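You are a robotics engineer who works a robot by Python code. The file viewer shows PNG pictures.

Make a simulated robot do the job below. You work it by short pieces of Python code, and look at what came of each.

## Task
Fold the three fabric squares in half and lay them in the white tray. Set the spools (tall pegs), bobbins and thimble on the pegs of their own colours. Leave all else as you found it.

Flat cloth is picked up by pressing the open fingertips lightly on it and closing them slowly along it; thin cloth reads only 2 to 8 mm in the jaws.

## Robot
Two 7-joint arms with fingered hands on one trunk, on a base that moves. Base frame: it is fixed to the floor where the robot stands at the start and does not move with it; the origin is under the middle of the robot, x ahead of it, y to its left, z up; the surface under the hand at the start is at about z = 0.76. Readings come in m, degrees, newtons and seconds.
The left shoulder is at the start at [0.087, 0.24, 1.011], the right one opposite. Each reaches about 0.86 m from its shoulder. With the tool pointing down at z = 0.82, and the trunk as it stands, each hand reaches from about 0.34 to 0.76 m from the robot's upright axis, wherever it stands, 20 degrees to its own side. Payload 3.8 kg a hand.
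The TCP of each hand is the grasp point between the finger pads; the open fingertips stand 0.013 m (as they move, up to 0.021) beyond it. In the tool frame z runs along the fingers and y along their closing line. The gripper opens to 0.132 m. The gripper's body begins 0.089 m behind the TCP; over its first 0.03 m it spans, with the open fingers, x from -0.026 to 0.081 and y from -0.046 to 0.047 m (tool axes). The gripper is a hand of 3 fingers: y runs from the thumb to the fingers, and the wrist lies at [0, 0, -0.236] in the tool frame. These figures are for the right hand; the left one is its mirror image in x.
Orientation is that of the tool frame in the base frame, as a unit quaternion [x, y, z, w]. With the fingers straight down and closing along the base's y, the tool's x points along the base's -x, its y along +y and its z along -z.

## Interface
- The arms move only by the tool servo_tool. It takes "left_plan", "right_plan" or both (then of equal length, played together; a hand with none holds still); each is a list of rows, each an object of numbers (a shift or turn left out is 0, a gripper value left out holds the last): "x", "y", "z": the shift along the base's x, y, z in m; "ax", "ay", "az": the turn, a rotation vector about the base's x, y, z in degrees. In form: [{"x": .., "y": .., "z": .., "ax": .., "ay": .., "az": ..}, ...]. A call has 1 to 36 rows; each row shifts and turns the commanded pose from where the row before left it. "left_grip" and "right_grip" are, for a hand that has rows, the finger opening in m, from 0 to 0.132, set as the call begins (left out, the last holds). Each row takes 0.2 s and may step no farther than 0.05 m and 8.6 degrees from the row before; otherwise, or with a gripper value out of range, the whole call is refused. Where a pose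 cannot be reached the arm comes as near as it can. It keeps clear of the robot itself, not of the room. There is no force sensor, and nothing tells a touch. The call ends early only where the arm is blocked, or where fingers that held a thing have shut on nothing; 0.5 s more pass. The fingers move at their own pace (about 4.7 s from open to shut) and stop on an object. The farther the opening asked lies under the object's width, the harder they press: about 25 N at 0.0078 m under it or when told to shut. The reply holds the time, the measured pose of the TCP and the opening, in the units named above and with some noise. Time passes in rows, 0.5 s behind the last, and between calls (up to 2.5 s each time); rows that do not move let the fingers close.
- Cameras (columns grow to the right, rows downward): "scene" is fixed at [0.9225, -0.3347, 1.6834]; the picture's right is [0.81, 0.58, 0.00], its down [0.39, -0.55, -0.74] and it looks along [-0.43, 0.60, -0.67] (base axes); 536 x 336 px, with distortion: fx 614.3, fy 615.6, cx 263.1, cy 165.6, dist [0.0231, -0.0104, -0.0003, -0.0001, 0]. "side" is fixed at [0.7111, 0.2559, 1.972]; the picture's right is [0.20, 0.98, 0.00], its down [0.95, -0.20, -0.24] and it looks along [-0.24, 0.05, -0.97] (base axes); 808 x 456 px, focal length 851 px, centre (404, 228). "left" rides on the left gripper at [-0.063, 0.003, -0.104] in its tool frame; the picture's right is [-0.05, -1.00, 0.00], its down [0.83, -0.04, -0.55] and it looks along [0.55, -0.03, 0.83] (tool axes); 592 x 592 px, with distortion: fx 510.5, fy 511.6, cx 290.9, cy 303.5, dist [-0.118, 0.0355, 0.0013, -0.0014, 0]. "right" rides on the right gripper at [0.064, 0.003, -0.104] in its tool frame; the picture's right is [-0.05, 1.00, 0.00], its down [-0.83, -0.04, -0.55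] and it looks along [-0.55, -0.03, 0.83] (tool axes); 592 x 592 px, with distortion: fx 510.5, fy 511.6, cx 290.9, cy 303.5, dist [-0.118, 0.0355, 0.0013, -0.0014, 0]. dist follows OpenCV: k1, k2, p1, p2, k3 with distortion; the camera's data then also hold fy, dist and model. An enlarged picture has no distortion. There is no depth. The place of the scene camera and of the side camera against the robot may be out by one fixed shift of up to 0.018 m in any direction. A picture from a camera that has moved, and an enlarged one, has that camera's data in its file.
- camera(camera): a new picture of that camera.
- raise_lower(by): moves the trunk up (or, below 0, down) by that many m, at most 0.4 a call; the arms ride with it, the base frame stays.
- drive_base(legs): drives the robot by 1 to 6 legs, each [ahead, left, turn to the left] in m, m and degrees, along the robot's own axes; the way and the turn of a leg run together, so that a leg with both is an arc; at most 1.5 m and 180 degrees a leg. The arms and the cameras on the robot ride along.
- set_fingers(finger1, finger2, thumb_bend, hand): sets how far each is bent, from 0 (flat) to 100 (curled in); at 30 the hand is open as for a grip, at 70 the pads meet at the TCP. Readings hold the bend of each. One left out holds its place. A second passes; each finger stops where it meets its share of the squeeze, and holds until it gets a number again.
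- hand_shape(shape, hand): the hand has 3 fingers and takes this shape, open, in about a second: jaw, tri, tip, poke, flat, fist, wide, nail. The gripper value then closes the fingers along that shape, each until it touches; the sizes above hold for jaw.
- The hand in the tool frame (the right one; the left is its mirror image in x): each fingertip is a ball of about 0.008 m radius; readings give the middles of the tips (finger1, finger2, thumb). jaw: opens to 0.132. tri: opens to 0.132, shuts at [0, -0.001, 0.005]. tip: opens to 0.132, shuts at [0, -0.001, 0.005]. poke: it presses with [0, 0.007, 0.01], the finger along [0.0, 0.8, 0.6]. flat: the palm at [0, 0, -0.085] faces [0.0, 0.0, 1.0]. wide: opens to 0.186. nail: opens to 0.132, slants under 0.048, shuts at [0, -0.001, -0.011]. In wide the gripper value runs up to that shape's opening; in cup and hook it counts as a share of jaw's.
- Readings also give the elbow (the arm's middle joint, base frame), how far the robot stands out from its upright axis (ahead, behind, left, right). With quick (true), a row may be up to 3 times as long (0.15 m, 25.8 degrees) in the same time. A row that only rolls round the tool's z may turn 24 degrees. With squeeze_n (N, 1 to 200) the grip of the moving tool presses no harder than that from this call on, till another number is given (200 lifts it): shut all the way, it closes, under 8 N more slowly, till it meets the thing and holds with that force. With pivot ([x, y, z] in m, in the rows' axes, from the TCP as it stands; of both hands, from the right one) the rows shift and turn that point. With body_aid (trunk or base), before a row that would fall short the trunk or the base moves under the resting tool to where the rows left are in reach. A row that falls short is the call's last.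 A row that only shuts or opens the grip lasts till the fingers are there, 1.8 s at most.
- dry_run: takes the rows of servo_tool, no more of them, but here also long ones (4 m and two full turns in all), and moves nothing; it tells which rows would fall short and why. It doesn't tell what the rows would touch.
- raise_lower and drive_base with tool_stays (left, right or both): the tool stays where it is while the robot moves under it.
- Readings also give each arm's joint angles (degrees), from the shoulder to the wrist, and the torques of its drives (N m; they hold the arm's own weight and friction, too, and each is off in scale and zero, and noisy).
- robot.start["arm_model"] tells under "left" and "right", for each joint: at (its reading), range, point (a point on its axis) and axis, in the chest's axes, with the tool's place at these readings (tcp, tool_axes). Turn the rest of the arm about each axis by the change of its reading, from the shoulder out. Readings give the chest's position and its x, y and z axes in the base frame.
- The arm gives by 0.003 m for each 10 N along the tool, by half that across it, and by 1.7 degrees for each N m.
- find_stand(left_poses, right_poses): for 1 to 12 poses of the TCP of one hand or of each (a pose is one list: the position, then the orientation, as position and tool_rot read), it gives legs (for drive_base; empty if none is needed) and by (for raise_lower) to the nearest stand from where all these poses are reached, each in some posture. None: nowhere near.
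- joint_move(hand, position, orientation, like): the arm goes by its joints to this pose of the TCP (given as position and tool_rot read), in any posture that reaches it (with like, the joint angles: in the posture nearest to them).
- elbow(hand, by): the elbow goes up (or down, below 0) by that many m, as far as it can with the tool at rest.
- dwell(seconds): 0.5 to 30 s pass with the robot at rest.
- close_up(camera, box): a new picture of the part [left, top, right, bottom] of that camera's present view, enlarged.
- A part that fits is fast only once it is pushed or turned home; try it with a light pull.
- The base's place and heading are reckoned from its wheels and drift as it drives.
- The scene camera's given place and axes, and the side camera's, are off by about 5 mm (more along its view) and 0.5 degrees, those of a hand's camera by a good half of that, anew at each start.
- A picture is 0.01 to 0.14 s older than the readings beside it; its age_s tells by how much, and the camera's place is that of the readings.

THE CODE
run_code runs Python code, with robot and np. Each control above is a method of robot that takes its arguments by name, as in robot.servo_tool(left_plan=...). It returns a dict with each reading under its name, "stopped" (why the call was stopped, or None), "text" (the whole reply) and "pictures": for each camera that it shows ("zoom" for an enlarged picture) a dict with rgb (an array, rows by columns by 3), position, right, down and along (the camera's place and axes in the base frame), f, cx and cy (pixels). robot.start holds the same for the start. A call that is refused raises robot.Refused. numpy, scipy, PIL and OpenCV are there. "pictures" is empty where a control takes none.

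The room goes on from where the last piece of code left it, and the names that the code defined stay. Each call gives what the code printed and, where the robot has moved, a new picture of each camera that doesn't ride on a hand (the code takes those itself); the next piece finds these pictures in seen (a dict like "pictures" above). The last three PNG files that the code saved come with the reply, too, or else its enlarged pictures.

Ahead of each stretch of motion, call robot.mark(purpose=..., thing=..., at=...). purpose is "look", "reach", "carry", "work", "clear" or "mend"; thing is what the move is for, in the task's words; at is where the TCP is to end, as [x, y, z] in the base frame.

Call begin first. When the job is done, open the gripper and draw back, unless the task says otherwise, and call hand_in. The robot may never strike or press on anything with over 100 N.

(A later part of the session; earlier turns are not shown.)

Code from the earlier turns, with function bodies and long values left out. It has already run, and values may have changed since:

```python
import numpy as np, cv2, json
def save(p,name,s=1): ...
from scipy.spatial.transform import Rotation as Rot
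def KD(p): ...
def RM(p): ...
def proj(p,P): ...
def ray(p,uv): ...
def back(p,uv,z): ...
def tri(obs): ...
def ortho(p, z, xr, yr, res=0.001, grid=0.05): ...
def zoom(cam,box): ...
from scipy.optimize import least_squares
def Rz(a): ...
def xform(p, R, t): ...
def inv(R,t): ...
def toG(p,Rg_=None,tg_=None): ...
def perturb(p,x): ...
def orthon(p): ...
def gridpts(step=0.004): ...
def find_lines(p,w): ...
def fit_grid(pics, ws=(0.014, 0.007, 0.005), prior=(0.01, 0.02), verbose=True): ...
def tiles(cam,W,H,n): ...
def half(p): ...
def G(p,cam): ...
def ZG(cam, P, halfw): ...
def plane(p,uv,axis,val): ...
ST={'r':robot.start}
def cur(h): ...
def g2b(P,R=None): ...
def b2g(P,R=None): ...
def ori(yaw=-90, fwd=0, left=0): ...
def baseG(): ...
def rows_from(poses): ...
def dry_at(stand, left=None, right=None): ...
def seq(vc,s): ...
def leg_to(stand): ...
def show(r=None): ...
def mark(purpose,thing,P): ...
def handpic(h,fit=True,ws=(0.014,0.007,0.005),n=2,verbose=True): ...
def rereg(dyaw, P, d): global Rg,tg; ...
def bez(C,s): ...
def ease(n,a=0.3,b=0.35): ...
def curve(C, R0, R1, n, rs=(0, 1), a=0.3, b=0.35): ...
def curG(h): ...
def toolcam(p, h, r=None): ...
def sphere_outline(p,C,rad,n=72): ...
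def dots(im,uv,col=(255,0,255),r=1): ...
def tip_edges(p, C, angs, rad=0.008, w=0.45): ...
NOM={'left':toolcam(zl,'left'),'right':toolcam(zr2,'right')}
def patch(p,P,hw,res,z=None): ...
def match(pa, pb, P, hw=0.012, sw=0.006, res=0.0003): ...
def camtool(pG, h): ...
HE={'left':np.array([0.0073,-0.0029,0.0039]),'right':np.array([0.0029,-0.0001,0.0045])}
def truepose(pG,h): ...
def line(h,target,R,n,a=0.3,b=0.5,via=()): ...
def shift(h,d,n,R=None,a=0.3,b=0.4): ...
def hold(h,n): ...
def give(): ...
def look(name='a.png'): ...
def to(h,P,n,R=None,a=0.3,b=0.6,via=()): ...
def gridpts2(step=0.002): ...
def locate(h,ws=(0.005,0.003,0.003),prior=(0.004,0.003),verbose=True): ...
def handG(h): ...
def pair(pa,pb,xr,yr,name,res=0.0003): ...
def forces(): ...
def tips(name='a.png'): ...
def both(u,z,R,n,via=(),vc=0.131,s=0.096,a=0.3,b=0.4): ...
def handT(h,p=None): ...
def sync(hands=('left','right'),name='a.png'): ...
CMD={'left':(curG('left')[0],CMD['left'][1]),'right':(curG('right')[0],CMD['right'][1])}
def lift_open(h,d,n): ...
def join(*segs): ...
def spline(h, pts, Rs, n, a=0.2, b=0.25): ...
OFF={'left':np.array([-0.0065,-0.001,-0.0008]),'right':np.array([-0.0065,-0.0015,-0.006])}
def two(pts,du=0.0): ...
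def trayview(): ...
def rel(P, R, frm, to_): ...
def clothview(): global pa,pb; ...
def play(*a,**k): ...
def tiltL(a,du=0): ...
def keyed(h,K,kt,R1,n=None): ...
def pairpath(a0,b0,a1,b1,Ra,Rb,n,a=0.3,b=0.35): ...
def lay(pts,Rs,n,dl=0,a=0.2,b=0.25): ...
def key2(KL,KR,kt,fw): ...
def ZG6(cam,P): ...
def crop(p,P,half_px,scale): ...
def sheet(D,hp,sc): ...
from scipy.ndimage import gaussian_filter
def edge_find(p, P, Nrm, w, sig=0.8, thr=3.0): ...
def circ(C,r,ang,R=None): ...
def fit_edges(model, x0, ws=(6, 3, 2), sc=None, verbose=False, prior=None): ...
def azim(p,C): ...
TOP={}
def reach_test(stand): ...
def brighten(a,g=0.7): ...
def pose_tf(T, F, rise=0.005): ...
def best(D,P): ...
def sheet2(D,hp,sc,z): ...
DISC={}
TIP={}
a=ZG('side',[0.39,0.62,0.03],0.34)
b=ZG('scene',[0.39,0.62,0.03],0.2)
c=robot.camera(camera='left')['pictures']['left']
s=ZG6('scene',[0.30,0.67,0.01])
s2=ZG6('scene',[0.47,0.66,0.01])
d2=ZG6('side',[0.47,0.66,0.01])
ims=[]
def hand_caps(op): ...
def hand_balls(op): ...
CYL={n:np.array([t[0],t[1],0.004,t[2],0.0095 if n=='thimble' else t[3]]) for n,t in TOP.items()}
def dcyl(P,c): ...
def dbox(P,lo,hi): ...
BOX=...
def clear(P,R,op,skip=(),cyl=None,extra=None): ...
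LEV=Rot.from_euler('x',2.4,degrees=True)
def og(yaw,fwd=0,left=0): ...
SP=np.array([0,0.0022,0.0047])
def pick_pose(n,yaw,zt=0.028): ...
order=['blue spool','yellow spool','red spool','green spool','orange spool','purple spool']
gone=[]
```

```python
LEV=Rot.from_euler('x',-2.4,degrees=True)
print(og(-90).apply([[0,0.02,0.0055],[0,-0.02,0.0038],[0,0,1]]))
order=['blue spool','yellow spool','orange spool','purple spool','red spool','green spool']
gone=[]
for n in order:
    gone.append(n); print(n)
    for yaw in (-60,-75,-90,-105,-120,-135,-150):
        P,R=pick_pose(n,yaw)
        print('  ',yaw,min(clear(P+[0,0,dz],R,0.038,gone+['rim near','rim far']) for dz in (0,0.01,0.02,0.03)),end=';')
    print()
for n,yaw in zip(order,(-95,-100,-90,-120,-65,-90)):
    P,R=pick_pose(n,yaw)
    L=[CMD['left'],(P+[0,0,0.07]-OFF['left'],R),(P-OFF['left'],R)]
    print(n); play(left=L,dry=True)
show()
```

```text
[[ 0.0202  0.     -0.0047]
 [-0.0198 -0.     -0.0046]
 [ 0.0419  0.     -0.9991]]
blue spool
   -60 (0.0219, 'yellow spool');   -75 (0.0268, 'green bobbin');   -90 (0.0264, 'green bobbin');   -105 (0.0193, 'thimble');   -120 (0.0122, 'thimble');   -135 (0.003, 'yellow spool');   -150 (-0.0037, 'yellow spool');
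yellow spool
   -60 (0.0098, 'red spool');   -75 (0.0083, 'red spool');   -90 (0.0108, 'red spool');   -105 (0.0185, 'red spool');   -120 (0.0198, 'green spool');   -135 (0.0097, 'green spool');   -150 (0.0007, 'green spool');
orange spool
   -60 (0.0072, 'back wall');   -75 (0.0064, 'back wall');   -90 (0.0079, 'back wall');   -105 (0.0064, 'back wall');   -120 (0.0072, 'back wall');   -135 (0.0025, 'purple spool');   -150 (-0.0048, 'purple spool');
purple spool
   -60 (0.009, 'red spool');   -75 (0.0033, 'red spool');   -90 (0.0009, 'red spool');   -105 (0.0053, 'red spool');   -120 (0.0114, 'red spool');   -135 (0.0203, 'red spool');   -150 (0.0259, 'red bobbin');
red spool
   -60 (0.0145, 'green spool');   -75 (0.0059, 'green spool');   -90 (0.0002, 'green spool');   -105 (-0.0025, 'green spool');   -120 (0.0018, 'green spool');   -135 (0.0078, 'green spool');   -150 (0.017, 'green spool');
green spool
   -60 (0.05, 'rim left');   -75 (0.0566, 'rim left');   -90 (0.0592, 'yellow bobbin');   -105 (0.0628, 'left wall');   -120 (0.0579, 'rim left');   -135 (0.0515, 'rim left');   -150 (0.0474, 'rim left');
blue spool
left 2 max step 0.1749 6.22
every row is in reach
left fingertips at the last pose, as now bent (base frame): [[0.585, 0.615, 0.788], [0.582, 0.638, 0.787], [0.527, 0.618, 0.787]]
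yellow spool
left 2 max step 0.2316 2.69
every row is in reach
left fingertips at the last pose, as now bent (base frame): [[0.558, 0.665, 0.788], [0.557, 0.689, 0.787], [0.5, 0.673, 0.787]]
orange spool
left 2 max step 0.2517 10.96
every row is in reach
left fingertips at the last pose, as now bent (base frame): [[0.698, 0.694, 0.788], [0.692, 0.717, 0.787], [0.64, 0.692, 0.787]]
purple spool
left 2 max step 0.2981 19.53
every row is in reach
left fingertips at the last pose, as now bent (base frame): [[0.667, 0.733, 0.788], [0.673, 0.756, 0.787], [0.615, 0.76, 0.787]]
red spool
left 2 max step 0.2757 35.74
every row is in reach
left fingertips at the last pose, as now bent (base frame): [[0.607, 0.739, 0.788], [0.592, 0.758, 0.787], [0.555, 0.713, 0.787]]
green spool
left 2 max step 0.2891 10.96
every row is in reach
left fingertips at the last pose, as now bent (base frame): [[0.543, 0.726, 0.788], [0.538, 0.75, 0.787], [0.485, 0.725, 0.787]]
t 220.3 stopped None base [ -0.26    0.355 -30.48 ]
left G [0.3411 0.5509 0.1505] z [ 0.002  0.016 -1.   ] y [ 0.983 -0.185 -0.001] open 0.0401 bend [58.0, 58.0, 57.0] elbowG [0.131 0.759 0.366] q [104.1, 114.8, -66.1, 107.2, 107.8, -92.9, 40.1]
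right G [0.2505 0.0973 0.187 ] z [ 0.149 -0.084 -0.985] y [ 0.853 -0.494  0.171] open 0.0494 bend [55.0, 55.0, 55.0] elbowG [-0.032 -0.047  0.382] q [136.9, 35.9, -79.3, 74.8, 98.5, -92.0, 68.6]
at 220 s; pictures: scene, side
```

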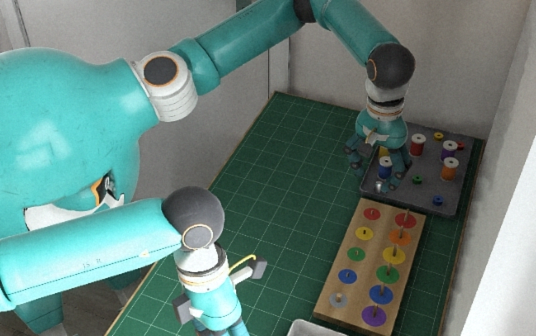

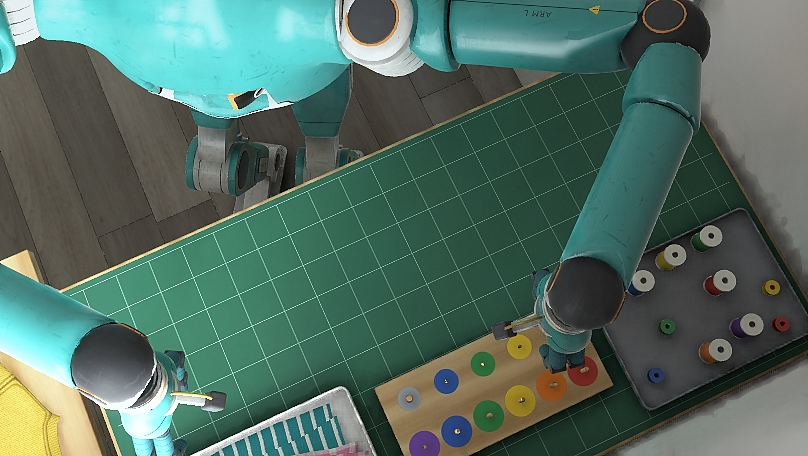

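```python
INTRAY=set(TOP); HELD={'n':None}
def occluded(cam,P,balls,cyls,mar=0.001):
    d=P-cam; L=np.linalg.norm(d,axis=1); d=d/L[:,None]; occ=np.zeros(len(P),bool)
    if balls is not None and len(balls):
        w=balls[:,:3]-cam; t=d@w.T; dist2=(w*w).sum(1)[None]-t*t
        occ|=((dist2<(balls[:,3]+mar+0.001)**2)&(t>0)&(t<L[:,None])).any(1)
    for c in cyls:
        # the stretch of the ray between the cylinder's heights
        t0=np.clip((c[3]+mar-cam[2])/d[:,2],0,L); t1=np.clip((c[2]-cam[2])/d[:,2],0,L)
        dd=d[:,:2]; tt=((c[:2]-cam[:2])@dd.T)/((dd*dd).sum(1)+1e-12); tt=np.clip(tt,t0,t1)
        q=cam[:2]+dd*tt[:,None]-c[:2]; occ|=(np.hypot(q[:,0],q[:,1])<c[4]+mar)&(t1>t0+1e-4)
    return occ
def fballs(P,R,op,n=12):
    B=[np.r_[a+(b-a)*t,r] for a,b,r in hand_caps(op) for t in np.linspace(0,1,n)]; B=np.array(B)
    return np.c_[P+R.apply(B[:,:3]),B[:,3]]
def known_curves(cam):
    out=[]; full=np.linspace(0,2*np.pi,72,endpoint=False)
    for n,c in DISC.items(): out.append(('disc '+n,circ([c[0],c[1],0.0202],c[3],full)))
    for n in INTRAY:
        if n=='thimble': continue
        c=TOP[n]; a=np.arctan2(cam[1]-c[1],cam[0]-c[0])
        out.append((n,circ(c[:3],c[3],a+np.pi+np.linspace(-1.5,1.5,40))))
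    return out
def grab(h='left'):
    p=robot.camera(camera=h)['pictures'][h]
    return handT(h,p),[handT(h,q) if False else q for q in tiles(h,592,592,2)],p
def place_tile(q,pg,p):
    # an enlarged picture shares the camera's place; its axes are turned with the camera's
    Rm=RM(pg).T@RM(half(p)); t=half(q)
    for k in ('right','down','along'): t[k]=Rm@t[k]
    t['position']=pg['position']; return t
def regcam(pics=None,ws=(14,7,4,3),prior=(0.012,0.003),heldc=None,verbose=True,h='left',x0=None):
    pg,ts,p=pics or grab(h); T=[place_tile(q,pg,p) for q in ts]; op=ST['r'][h+'_opening']
    for t in T: t['_sm']=gaussian_filter(t['rgb'].astype(float),(0.8,0.8,0))
    x=np.zeros(6) if x0 is None else np.array(x0)
    for w in ws:
        g=perturb(pg,x); P,R=truepose(g,h); B=fballs(P,R,op); cam=g['position']
        if heldc is not None: B=np.vstack([B,np.c_[P+R.apply(heldc[:,:3]),heldc[:,3]]])
        obs=[]; gobs=[]
        for n,C in known_curves(cam):
            vis=~occluded(cam,C,B,[c for k,c in CYL.items() if k!=n])
            for t in T:
                tp=perturb(t,x); uv=proj(tp,C); tg_=np.gradient(uv,axis=0); tg_/=np.linalg.norm(tg_,axis=1,keepdims=True)+1e-12; nn=np.c_[tg_[:,1],-tg_[:,0]]
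                ins=vis&(uv>0).all(1)&(uv<592).all(1)
                if ins.sum()<2: continue
                f,ok=edge_find(tp,uv[ins],nn[ins],w); 
                if ok.any(): obs.append((t,C[ins][ok],f[ok],nn[ins][ok],n))
        for t in T:
            uv,Pg,N=find_lines(perturb(t,x),max(0.003,w*0.0004))
            if len(Pg):
                k=~occluded(cam,Pg,B,list(CYL.values()))&(dbox(Pg,[0.28,0.29,-1],[0.50,0.94,1])>0)
                if k.any(): gobs.append((ray(t,uv[k]),Pg[k],N[k]))
        def res(x):
            r=[((proj(perturb(t,x),C)-f)*nn).sum(1)/0.6 for t,C,f,nn,_ in obs]
            for D,Pg,N in gobs:
                d=D@Rot.from_rotvec(x[:3]).as_matrix().T; c=pg['position']+x[3:]; X=c+d*(-c[2]/d[:,2])[:,None]; r.append(((X-Pg)*N).sum(1)/0.0003)
            return np.concatenate(r+[x[:3]/prior[0],x[3:]/prior[1]])
        so=least_squares(res,x,loss='cauchy',f_scale=1.0 if w<10 else 4.0,x_scale=0.001); x=so.x
    g=perturb(pg,x); P,R=truepose(g,h); r=res(x); ne=sum(len(o[1]) for o in obs)
    if verbose:
        Cv=np.linalg.inv(so.jac.T@so.jac)
        print('edges',ne,'med px %.2f'%(np.median(abs(r[:ne]))*0.6 if ne else 0),'grid',len(r)-6-ne,'med mm %.2f'%(np.median(abs(r[ne:-6]))*0.3 if len(r)-6>ne else 0),'rot',np.degrees(x[:3]).round(2),'shift',(x[3:]*1000).round(2),'sd',(np.sqrt(np.diag(Cv))[3:]*1000).round(2))
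        print(' true',P.round(4),'OFF',((P-CMD[h][0])*1000).round(2),'rot true-cmd',np.degrees((R*CMD[h][1].inv()).as_rotvec()).round(2))
    return dict(g=g,P=P,R=R,x=x,obs=obs,T=[perturb(t,x) for t in T],pics=(pg,ts,p))
def overlay(p,curves,name=None,s=2,col=(255,0,255)):
    im=cv2.resize(p['rgb'],None,fx=s,fy=s,interpolation=cv2.INTER_CUBIC)
    for C in curves:
        for u in proj(p,C): cv2.circle(im,(int(round((u[0]+0.5)*s-0.5)),int(round((u[1]+0.5)*s-0.5))),1,col,-1)
    if name: save(im,name)
    return im
rc=regcam()
_=overlay(rc['g'],[o[1] for o in rc['obs']],'a.png',s=2)
```

```text
edges 604 med px 0.09 grid 425 med mm 0.02 rot [-0.56 -0.22  0.01] shift [-0.45  1.04  0.76] sd [0.05 0.03 0.04]
 true [0.3338 0.5496 0.1498] OFF [-7.28 -1.24 -0.72] rot true-cmd [-0.56 -0.22  0.01]
at 220 s; pictures: a.png
```

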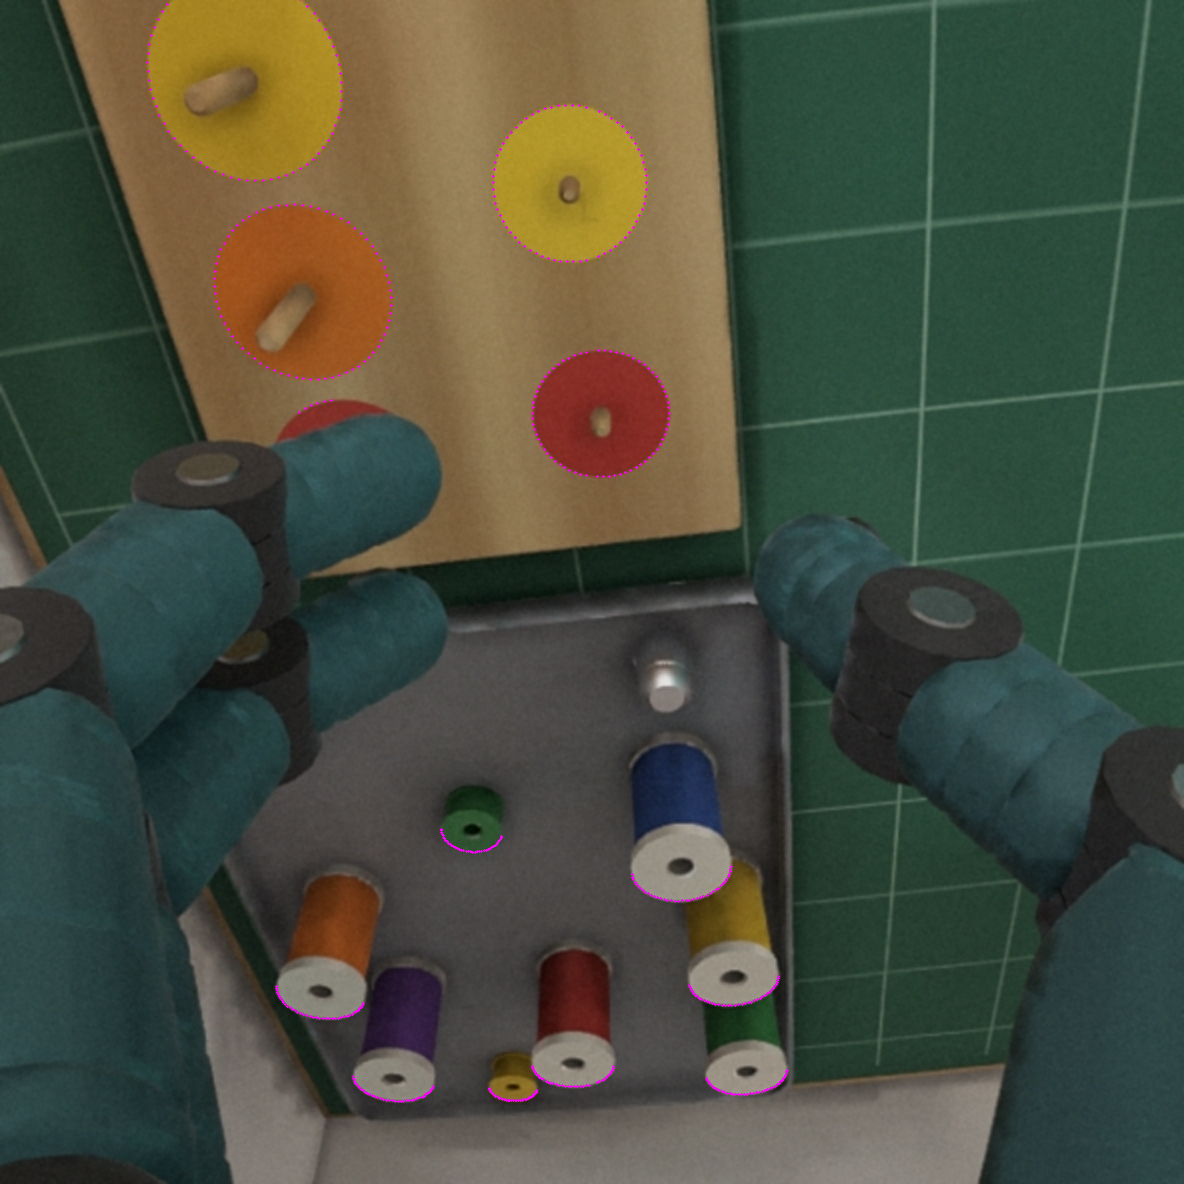

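```python
OFF['left']=rc['P']-CMD['left'][0]
def path_clear(L,op,skip=(),extra=None):
    out=[]
    for (p0,R0),(p1,R1) in zip(L[:-1],L[1:]):
        for t in (0.33,0.66,1): out.append(clear(p0+(p1-p0)*t+OFF['left'],R1,op,skip,extra=extra))
    return min(out)
n='blue spool'; P,R=pick_pose(n,-95)
L=line('left',P+[0,0,0.048],R,8,a=0.35,b=0.45,via=[P+[0,-0.03,0.10]])
print(path_clear(L,0.04))
mark('reach','blue spool',P)
play(left=L)
rc=regcam(); _=overlay(rc['g'],[o[1] for o in rc['obs']],'a.png',s=1.5)
```

```text
(0.0221, 'blue spool')
t 222.4 stopped None base [ -0.26    0.355 -30.48 ]
left G [0.3339 0.7188 0.0816] z [ 0.045 -0.005 -0.999] y [ 0.995 -0.09   0.045] open 0.0401 bend [58.0, 58.0, 57.0] elbowG [0.042 0.798 0.389] q [98.4, 132.9, -86.8, 102.5, 110.3, -71.7, 16.0]
right G [0.2503 0.0972 0.187 ] z [ 0.149 -0.084 -0.985] y [ 0.853 -0.494  0.171] open 0.0494 bend [55.0, 55.0, 55.0] elbowG [-0.032 -0.047  0.382] q [136.9, 35.9, -79.3, 74.8, 98.5, -92.0, 68.6]
edges 199 med px 0.08 grid 168 med mm 0.02 rot [-0.48 -0.36 -0.02] shift [0.05 0.91 0.52] sd [0.06 0.04 0.07]
 true [0.3274 0.7175 0.0809] OFF [-6.53 -1.62 -0.46] rot true-cmd [-0.53 -0.55 -0.16]
at 222 s; pictures: scene, side, a.png
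```

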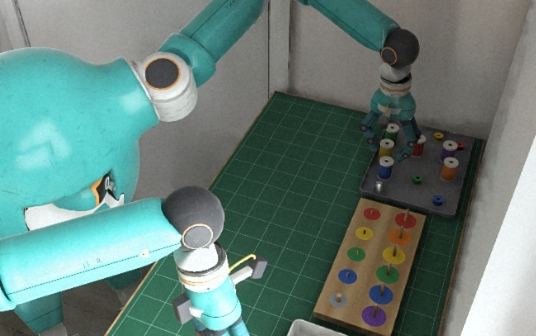

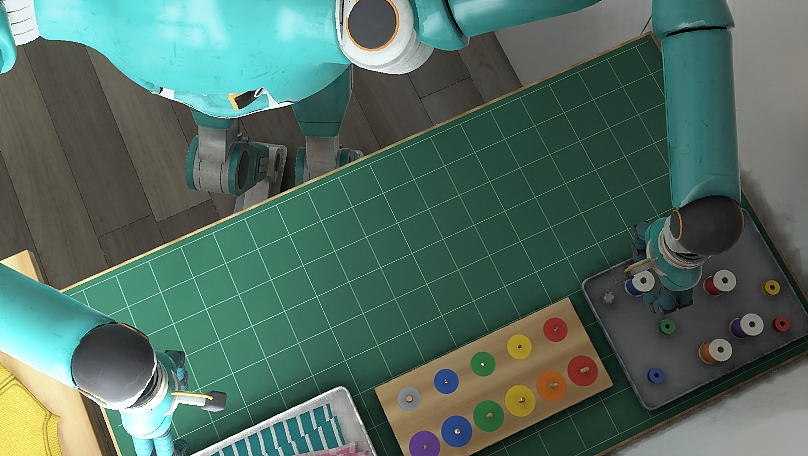

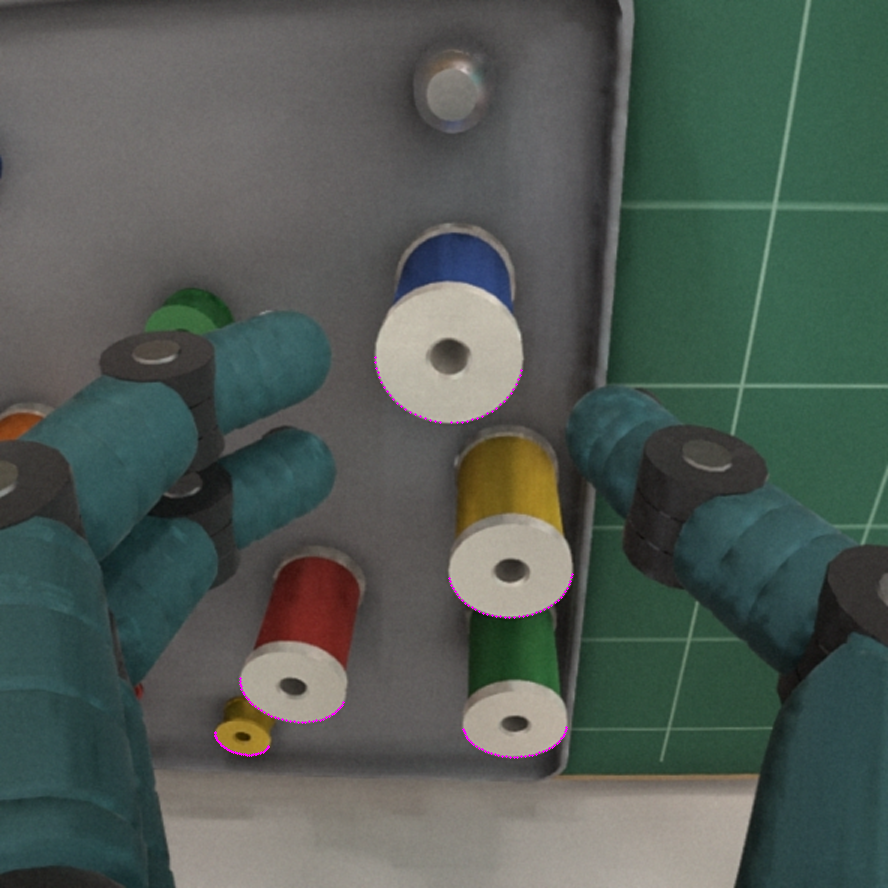

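```python
def ballrim(p,C,r,ang=np.linspace(0,2*np.pi,48,endpoint=False)):
    d=np.array(C)-p['position']; D=np.linalg.norm(d); d/=D
    e1=p['right']-d*(p['right']@d); e1/=np.linalg.norm(e1); e2=np.cross(d,e1)
    return np.array(C)-d*r*r/D+r*np.sqrt(1-(r/D)**2)*(np.cos(ang)[:,None]*e1+np.sin(ang)[:,None]*e2)
tp=np.array(ST['r']['left_fingertips']); print(tp)
TG=rc['P']+rc['R'].apply(tp); rr=[0.008,0.008,0.009]
sc_=ZG6('scene',rc['P']); sd_=ZG6('side',rc['P'])
a=overlay(sc_,[ballrim(sc_,c,r) for c,r in zip(TG,rr)],'a.png',s=2)
b=overlay(sd_,[ballrim(sd_,c,r) for c,r in zip(TG,rr)],'b.png',s=1.5)
z=place_tile(zoom('left',[150,130,450,430]),rc['g'],rc['pics'][2])
c=overlay(z,[ballrim(z,c,r) for c,r in zip(TG,rr)],'c.png',s=1.6)
```

```text
[[-0.0118  0.0279  0.0053]
 [ 0.0114  0.0289  0.0058]
 [ 0.0005 -0.0289  0.0041]]
at 222 s; pictures: a.png, b.png, c.png
```

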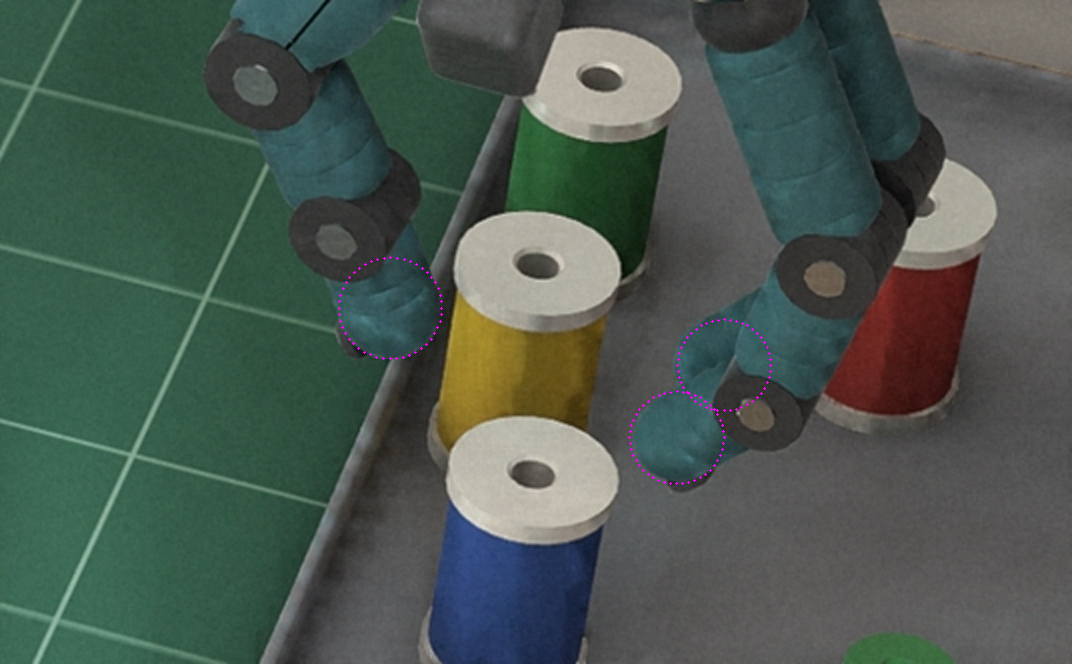

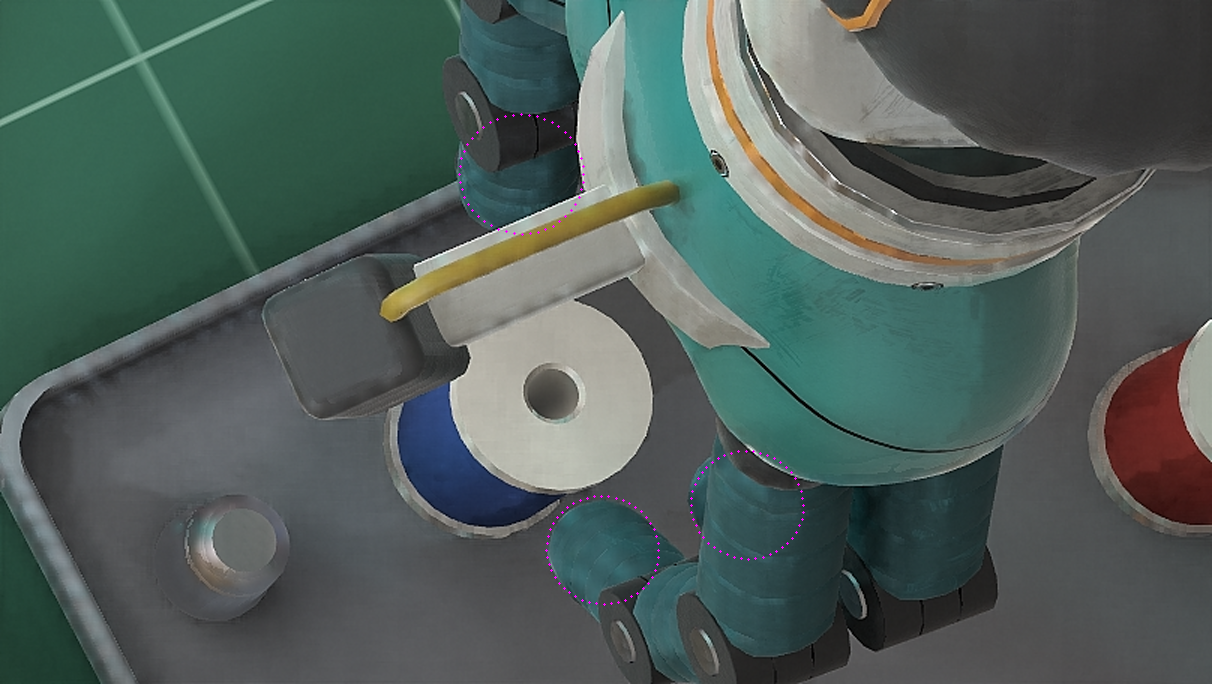

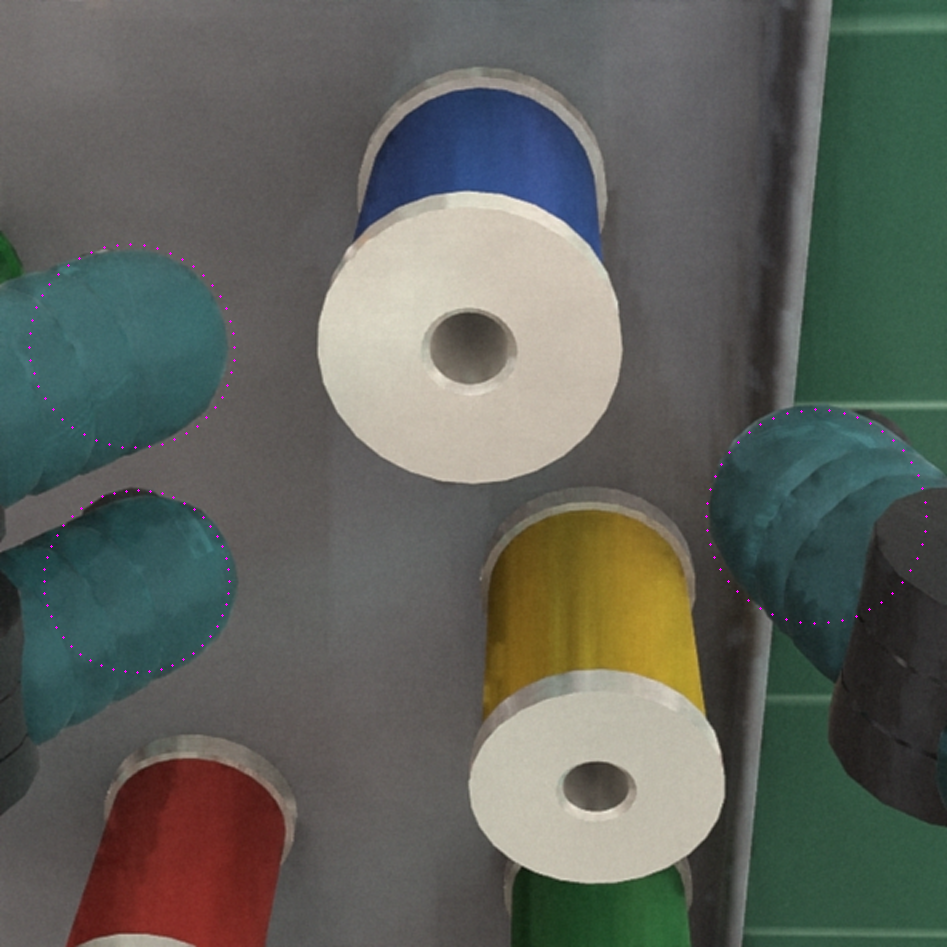

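```python
SH={'spool':dict(H=0.045,rf=0.015,t=0.003,rb=0.0138)}
def axis_frame(a):
    a=np.array(a,float); a/=np.linalg.norm(a); return Rot.align_vectors([a],[[0,0,1]])[0].as_matrix()
def reel_curves(p,B,a,s,n=30):
    # B: middle of the underside, a: axis. edges seen from the camera of p
    M=axis_frame(a); c=M.T@(p['position']-B); az=np.arctan2(c[1],c[0]); D=np.hypot(c[0],c[1]); out={}
    H,rf,t,rb=s['H'],s['rf'],s['t'],s['rb']; w=np.arccos(min(0.99,rf/D)); wb=np.arccos(min(0.99,rb/D))
    cc=lambda z,r,ang: B+np.c_[r*np.cos(ang),r*np.sin(ang),z+0*ang]@M.T
    out['top']=cc(H,rf,az+np.pi+np.linspace(-1,1,2*n)*(np.pi-w))
    out['under']=cc(H-t,rf,az+np.linspace(-1,1,n)*wb*0.75)
    out['foot']=cc(0,rf,az+np.linspace(-1,1,n)*w*0.95)
    out['join']=cc(t,rb,az+np.linspace(-1,1,n)*wb*0.85)
    for k in (-1,1):
        zz=np.linspace(t+0.002,H-t-0.002,n); out['side%d'%k]=B+np.c_[rb*np.cos(az+k*wb)+0*zz,rb*np.sin(az+k*wb)+0*zz,zz]@M.T
    return out
def self_vis(p,B,a,s,name,C):
    # points hidden by the upper flange
    if name in ('top','under'): return np.ones(len(C),bool)
    M=axis_frame(a); c=M.T@(p['position']-B); Q=(C-B)@M; ok=np.ones(len(C),bool)
    for z in (s['H'],s['H']-s['t']):
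        k=(z-Q[:,2])/(c[2]-Q[:,2]); X=Q+(c-Q)*k[:,None]; ok&=np.hypot(X[:,0],X[:,1])>s['rf']+0.0003
    return ok
B0=np.r_[TOP['blue spool'][:2],0.004]
def mk(x):
    s=dict(H=x[3],rf=x[4],t=x[5],rb=x[6]); return x[:3],s
x0=np.r_[B0,0.045,0.015,0.003,0.0138]
pp=[z,sd_]
masks={}
for i,p in enumerate(pp):
    for k,C in reel_curves(p,B0,[0,0,1],SH['spool']).items():
        m=self_vis(p,B0,[0,0,1],SH['spool'],k,C)
        if i==1: uv=proj(p,C); m&=(uv[:,1]>275)
        masks[i,k]=m
def model(x):
    B,s=mk(x); return [(p,C[masks[i,k]]) for i,p in enumerate(pp) for k,C in reel_curves(p,B,[0,0,1],s).items() if masks[i,k].sum()>3]
x,med,nn,obs=fit_edges(model,x0,ws=(4,3,2))
print((x*1000).round(2),med,nn)
_=overlay(z,[C for p,C in model(x) if p is z],'c.png',s=1.6)
```

```text
[329.03 717.66   3.99  45.02  14.99   4.07  13.75] 0.13342593192029112 279
at 222 s; pictures: c.png
```

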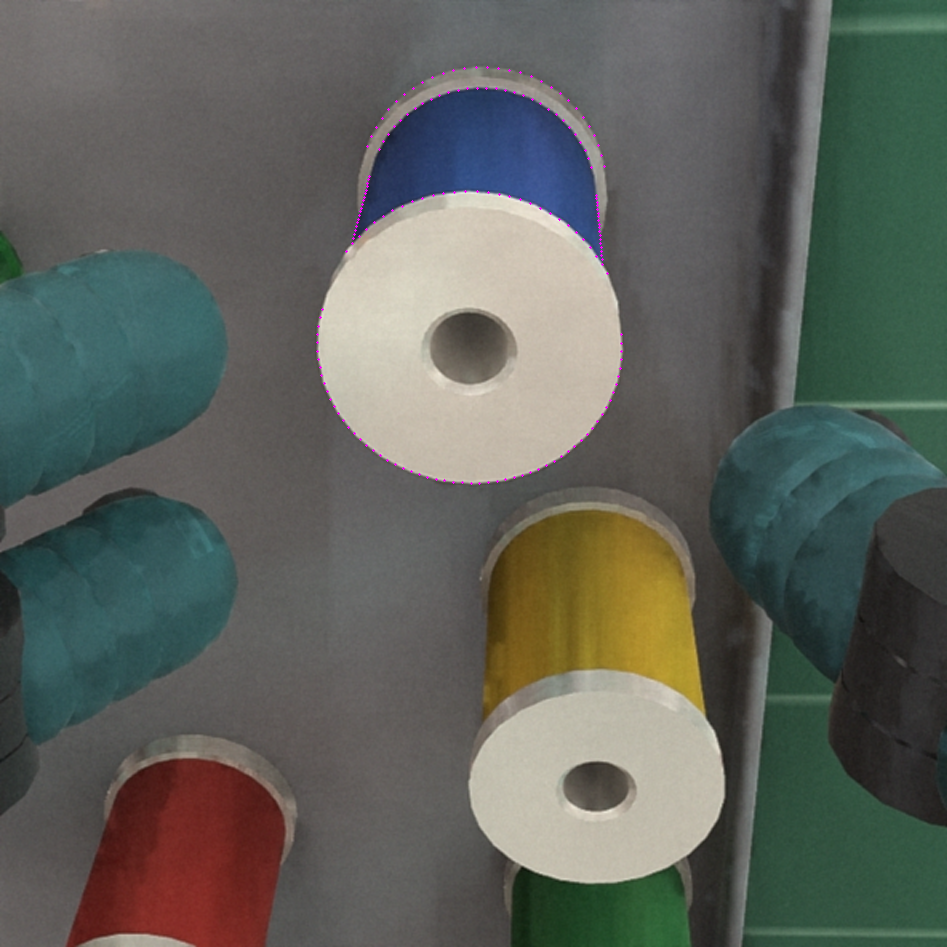

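```python
SH['spool']=dict(H=0.045,rf=0.015,t=0.004,rb=0.01375); SP=np.array([0,0.0021,0.0047])
OFF['left']=rc['P']-CMD['left'][0]
n='blue spool'; P,R=pick_pose(n,-95)
L=line('left',P,R,5,a=0.35,b=0.55)
play(left=L,quiet=True)
r=play(left=hold('left',4),lg=0.0,squeeze_n=8)
print(r['left_fingertips'], r['text'][:300])
def fit_reel(pics,B0,a0,s,balls,cyls=(),ws=(10,5,3,2),tilt_sd=0.2,zfix=None,keys=None):
    x=np.r_[B0,a0[0]/a0[2],a0[1]/a0[2]]
    for w in ws:
        masks={}; a=[x[3],x[4],1]
        for i,p in enumerate(pics):
            for k,C in reel_curves(p,x[:3],a,s).items():
                if keys and k not in keys: continue
                m=self_vis(p,x[:3],a,s,k,C)&~occluded(p['position'],C,balls,cyls,mar=0.0005 if w<6 else 0.0015); uv=proj(p,C); H_,W_=p['rgb'].shape[:2]
                m&=(uv>0).all(1)&(uv[:,0]<W_)&(uv[:,1]<H_)
                if m.sum()>3: masks[i,k]=m
        def cur_(x): return [(pics[i],reel_curves(pics[i],x[:3],[x[3],x[4],1],s)[k],m) for (i,k),m in masks.items()]
        obs=[]
        for p,C,m in cur_(x):
            uv=proj(p,C); t=np.gradient(uv,axis=0); t/=np.linalg.norm(t,axis=1,keepdims=True)+1e-12; nn=np.c_[t[:,1],-t[:,0]]
            f,ok=edge_find(p,uv,nn,w); obs.append((f,nn,ok&m))
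        def res(x):
            r=[((proj(p,C)-f)*nn).sum(1)[ok]/0.5 for (p,C,m),(f,nn,ok) in zip(cur_(x),obs)]
            return np.concatenate(r+[x[3:]/tilt_sd]+([[(x[2]-zfix)/0.00002]] if zfix is not None else []))
        so=least_squares(res,x,loss='cauchy',f_scale=1.0 if w<6 else 4,x_scale=[1e-3]*3+[0.03]*2); x=so.x
    Cv=np.linalg.inv(so.jac.T@so.jac); sd=np.sqrt(np.diag(Cv)); a=np.r_[x[3:],1]; a/=np.linalg.norm(a)
    print('part foot',x[:3].round(4),'tilt deg',np.degrees(x[3:]).round(2),'n',len(so.fun),'med px %.2f'%(np.median(abs(so.fun))*0.5),'sd mm',(sd[:3]*1000).round(2),'deg',np.degrees(sd[3:]).round(2))
    return x[:3],a,[(p,C[ok]) for (p,C,m),(f,nn,ok) in zip(cur_(x),obs)]
def heldballs(Bt,at,s):
    return np.array([np.r_[Bt+at*z,s['rf']+0.002] for z in np.linspace(0.003,s['H']-0.003,8)])
def bodyballs(P,R):
    B=hand_balls(0.03)[-66:]; B=np.vstack([B,[[0,0,z,0.04] for z in (-0.12,-0.16,-0.2,-0.24)]]); return np.c_[P+R.apply(B[:,:3]),B[:,3]]
def handzoom(rc,C,halfw):
    g=rc['g']; uv=proj(g,C)[0]; w=halfw*g['f']/np.linalg.norm(np.array(C)-g['position'])
    return place_tile(zoom('left',[int(uv[0]-w),int(uv[1]-w),int(uv[0]+w),int(uv[1]+w)]),g,rc['pics'][2])
INTRAY.discard(n); c_old=CYL.pop(n)
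Bt=R.inv().apply(B0-P); at=R.inv().apply([0,0,1])
rc=regcam(heldc=heldballs(Bt,at,SH['spool']))
z=handzoom(rc,B0+[0,0,0.03],0.035); sc_=ZG6('scene',B0+[0,0,0.02])
fb=fballs(rc['P'],rc['R'],r['left_opening'])
B,a,cv=fit_reel([z,sc_],B0,[0,0,1],SH['spool'],fb,list(CYL.values()))
_=overlay(z,[C for p,C in cv if p is z],'a.png',s=1.5); _=overlay(sc_,[C for p,C in cv if p is sc_],'b.png',s=2)
print('in tool',rc['R'].inv().apply(B-rc['P']).round(4),rc['R'].inv().apply(a).round(4))
```

```text
t 225.7 stopped None base [ -0.26    0.355 -30.48 ]
left G [0.3333 0.7194 0.0336] z [ 0.046 -0.002 -0.999] y [ 0.995 -0.09   0.046] open 0.0217 bend [65.0, 65.0, 62.0] elbowG [0.056 0.795 0.385] q [95.9, 130.4, -92.8, 103.5, 109.2, -62.8, 16.6]
right G [0.2504 0.0973 0.187 ] z [ 0.149 -0.084 -0.985] y [ 0.853 -0.494  0.171] open 0.0494 bend [55.0, 55.0, 55.0] elbowG [-0.032 -0.047  0.382] q [136.9, 35.9, -79.3, 74.8, 98.5, -92.0, 68.6]
[[-0.0118, 0.0174, 0.0046], [0.0113, 0.0169, 0.0066], [-0.0006, -0.0221, 0.0037]] t: 225.7
left_position: [0.5548, 0.623, 0.7919]
left_tool_rot: [0.653, 0.757, 0.018, 0.014]
left_opening: 0.0217
left_shape: jaw
left_bend: [65.0, 65.0, 62.0]
left_fingertips: [[-0.0118, 0.0174, 0.0046], [0.0113, 0.0169, 0.0066], [-0.0006, -0.0221, 0.0037]]
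left_joint angles: [95.9, 130.4, -92.8, 10
edges 92 med px 0.16 grid 104 med mm 0.03 rot [-0.6  -0.35  0.02] shift [-0.48  1.16  0.44] sd [0.09 0.07 0.07]
 true [0.3269 0.7178 0.0329] OFF [-6.38 -1.67 -0.19] rot true-cmd [-0.49 -0.57 -0.11]
part foot [0.3272 0.7172 0.0042] tilt deg [-0.08  0.84] n 330 med px 0.17 sd mm [0.02 0.02 0.04] deg [0.03 0.03]
in tool [-0.0003 -0.0011  0.0287] [ 0.0068  0.0498 -0.9987]
at 226 s; pictures: scene, side, a.png, b.png
```

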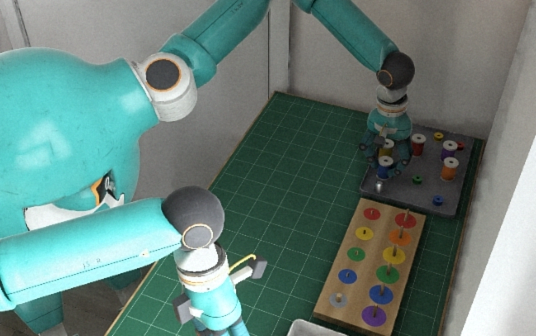

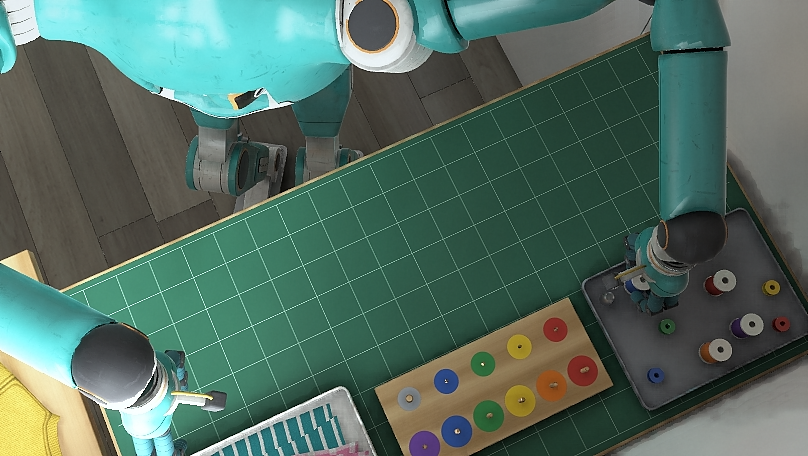

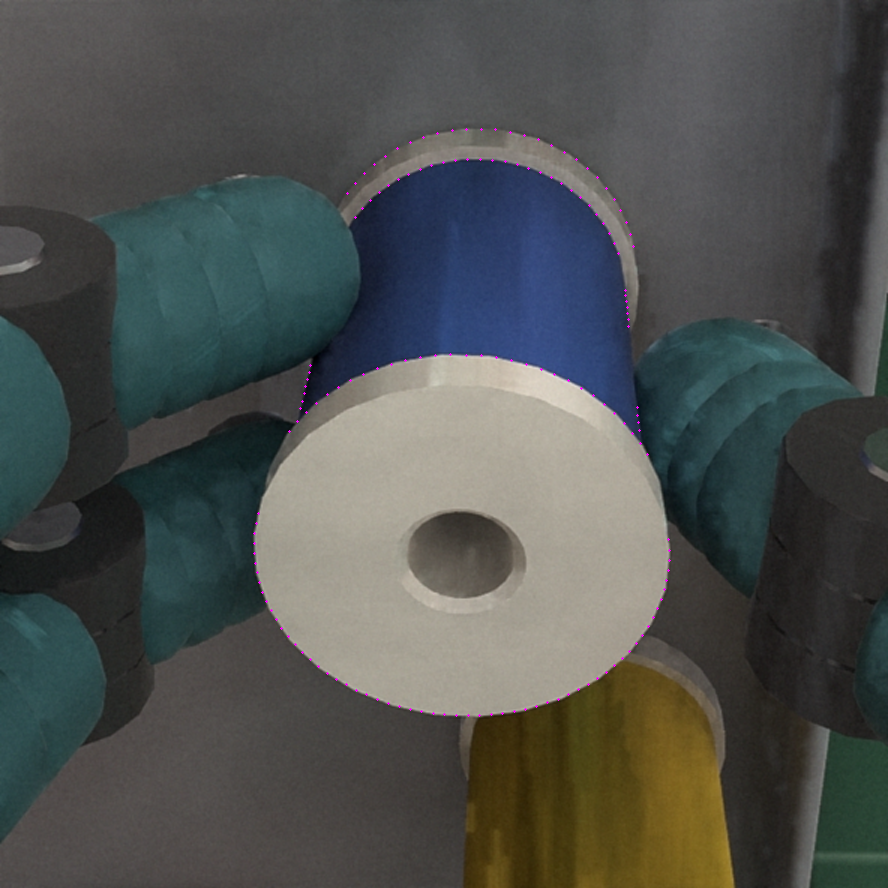

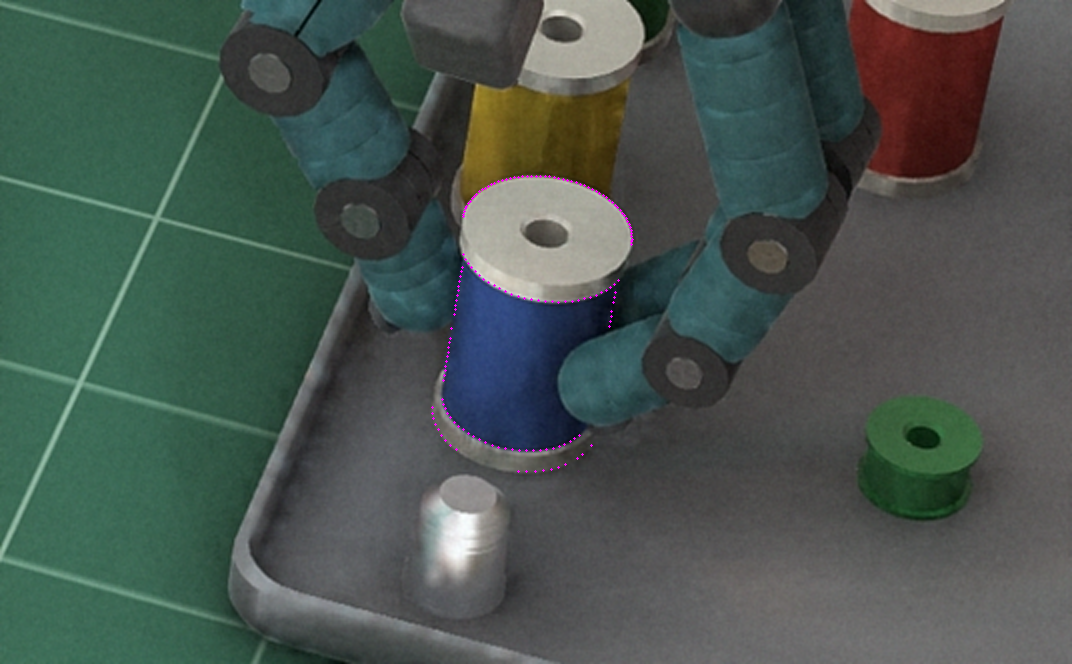

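```python
HOLD={}; DR={'R':Rot.identity()}
def take(rc): OFF['left']=rc['P']-CMD['left'][0]; DR['R']=rc['R']*CMD['left'][1].inv()
def set_hold(rc,B,a): HOLD['B']=rc['R'].inv().apply(B-rc['P']); HOLD['a']=rc['R'].inv().apply(a)
def place_pose(F,Rnear):
    # true TCP and commanded turn that stand the held part upright with its foot at F
    Rt=Rot.align_vectors([[0,0,1]],[Rnear.apply(HOLD['a'])])[0]*Rnear
    return np.array(F)-Rt.apply(HOLD['B']),DR['R'].inv()*Rt
def part_clear(L,s,skip=()):
    out=[]; ang=np.linspace(0,2*np.pi,16,endpoint=False)
    for (p0,R0),(p1,R1) in zip(L[:-1],L[1:]):
        for t in (0.25,0.5,0.75,1):
            F=p0+(p1-p0)*t+OFF['left']+(DR['R']*R1).apply(HOLD['B']); Q=np.vstack([circ(F,s['rf'],ang),circ(F,s['rf']/2,ang),F[None]])
            for k,c in CYL.items():
                if k not in skip: out.append((round(float(dcyl(Q,c).min()),4),k))
            for k,(lo,hi) in BOX.items():
                if k not in skip: out.append((round(float(dbox(Q,lo,hi).min()),4),k))
    return min(out)
def carry_path(P1,R1,n,top,a=0.25,b=0.3,k0=1.0,k1=1.0):
    # up, over and down in one sweep; the turn comes in the middle
    p0,R0=CMD['left']; p1=np.array(P1)-OFF['left']; zt=top-OFF['left'][2]; d=(p1-p0)*[1,1,0]
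    C=[p0,np.r_[p0[:2],p0[2]+(zt-p0[2])*0.8*k0],np.r_[p0[:2],zt+0.012],np.r_[(p0+d*0.5)[:2],zt+0.012],np.r_[p1[:2],zt+0.008],p1]
    return curve(C,R0,R1,n,rs=(0.12,0.9),a=a,b=b)
take(rc); set_hold(rc,B,a)
F=np.r_[DISC[n][:2],0.060]; P,R=place_pose(F,og(-95))
L=carry_path(P,R,14,0.115)
print(np.array([p for p,_ in L]).round(3)); print(path_clear(L,0.022),part_clear(L,SH['spool']))
play(left=L,dry=True)
```

```text
[[0.333 0.719 0.033]
 [0.333 0.719 0.041]
 [0.334 0.718 0.062]
 [0.337 0.705 0.089]
 [0.343 0.676 0.106]
 [0.351 0.643 0.114]
 [0.359 0.61  0.118]
 [0.367 0.576 0.12 ]
 [0.375 0.543 0.12 ]
 [0.383 0.509 0.119]
 [0.391 0.475 0.116]
 [0.398 0.443 0.111]
 [0.405 0.417 0.104]
 [0.408 0.402 0.095]
 [0.409 0.4   0.089]]
(0.0128, 'rim near') (0.0084, 'peg blue spool')
left 14 max step 0.0346 0.1
every row is in reach
left fingertips at the last pose, as now bent (base frame): [[0.722, 0.321, 0.843], [0.718, 0.344, 0.842], [0.682, 0.327, 0.842]]
at 226 s; pictures: scene, side
```

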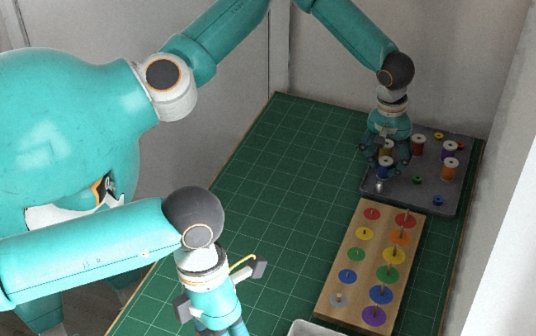

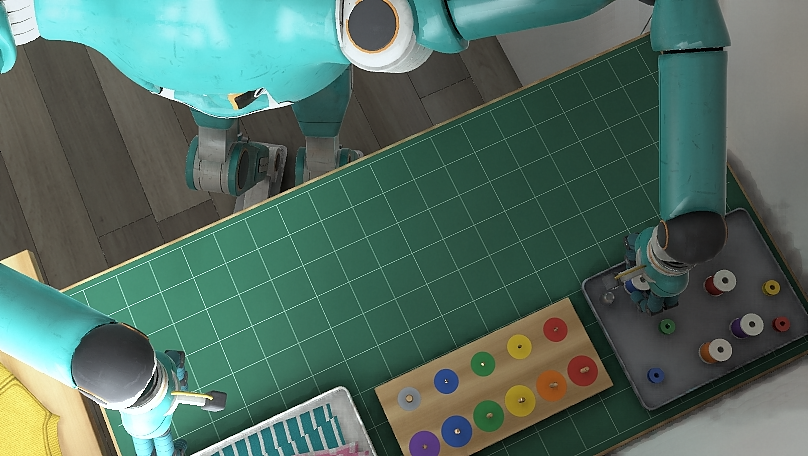

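```python
def seat_pt(n): return np.r_[DISC[n][:2],0.0202]
def measure_held(n,s,names=('a.png','b.png'),use_scene=True):
    rc=regcam(heldc=heldballs(HOLD['B'],HOLD['a'],s)); B0=rc['P']+rc['R'].apply(HOLD['B']); a0=rc['R'].apply(HOLD['a'])
    z=handzoom(rc,B0+[0,0,s['H']*0.6],max(0.022,s['H']*0.8)); sc_=ZG6('scene',B0+[0,0,0.005])
    fb=fballs(rc['P'],rc['R'],ST['r']['left_opening'])
    B,a,cv=fit_reel([z,sc_] if use_scene else [z],B0,a0,s,fb,list(CYL.values()))
    overlay(z,[C for p,C in cv if p is z],names[0],s=1.3); overlay(sc_,[C for p,C in cv if p is sc_],names[1],s=1.6)
    old=HOLD['B'].copy(); take(rc); set_hold(rc,B,a)
    print('in tool',HOLD['B'].round(4),HOLD['a'].round(4),'slip mm',((HOLD['B']-old)*1000).round(2),'| foot - seat mm',((B-seat_pt(n))*1000).round(2))
    return rc,B,a
mark('carry','blue spool',place_pose(seat_pt(n),og(-95))[0])
play(left=L)
rc,B,a=measure_held(n,SH['spool'])
_=overlay(rc['g'],[o[1] for o in rc['obs']],'c.png',s=1.3)
```

```text
t 228.9 stopped None base [ -0.26    0.355 -30.48 ]
left G [0.4089 0.4    0.0892] z [ 0.048  0.012 -0.999] y [ 0.995 -0.09   0.047] open 0.0227 bend [65.0, 65.0, 62.0] elbowG [0.235 0.647 0.316] q [106.5, 86.1, -69.0, 92.3, 95.6, -90.4, 57.3]
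right G [0.2503 0.0975 0.1871] z [ 0.149 -0.084 -0.985] y [ 0.853 -0.494  0.171] open 0.0494 bend [55.0, 55.0, 55.0] elbowG [-0.032 -0.047  0.382] q [137.0, 35.9, -79.3, 74.8, 98.5, -92.0, 68.6]
edges 533 med px 0.13 grid 6 med mm 0.01 rot [-0.68  0.03  0.03] shift [-1.3   2.05  0.17] sd [0.08 0.03 0.06]
 true [0.4011 0.3991 0.0883] OFF [-7.48 -1.08 -0.59] rot true-cmd [-0.61 -0.4  -0.21]
part foot [0.4013 0.3986 0.06  ] tilt deg [0.24 0.6 ] n 325 med px 0.20 sd mm [0.02 0.02 0.04] deg [0.03 0.03]
in tool [-0.0007 -0.0011  0.0283] [ 0.0153  0.0503 -0.9986] slip mm [-0.34  0.03 -0.41] | foot - seat mm [-1.21  0.18 39.81]
at 229 s; pictures: scene, side, a.png, b.png, c.png
```

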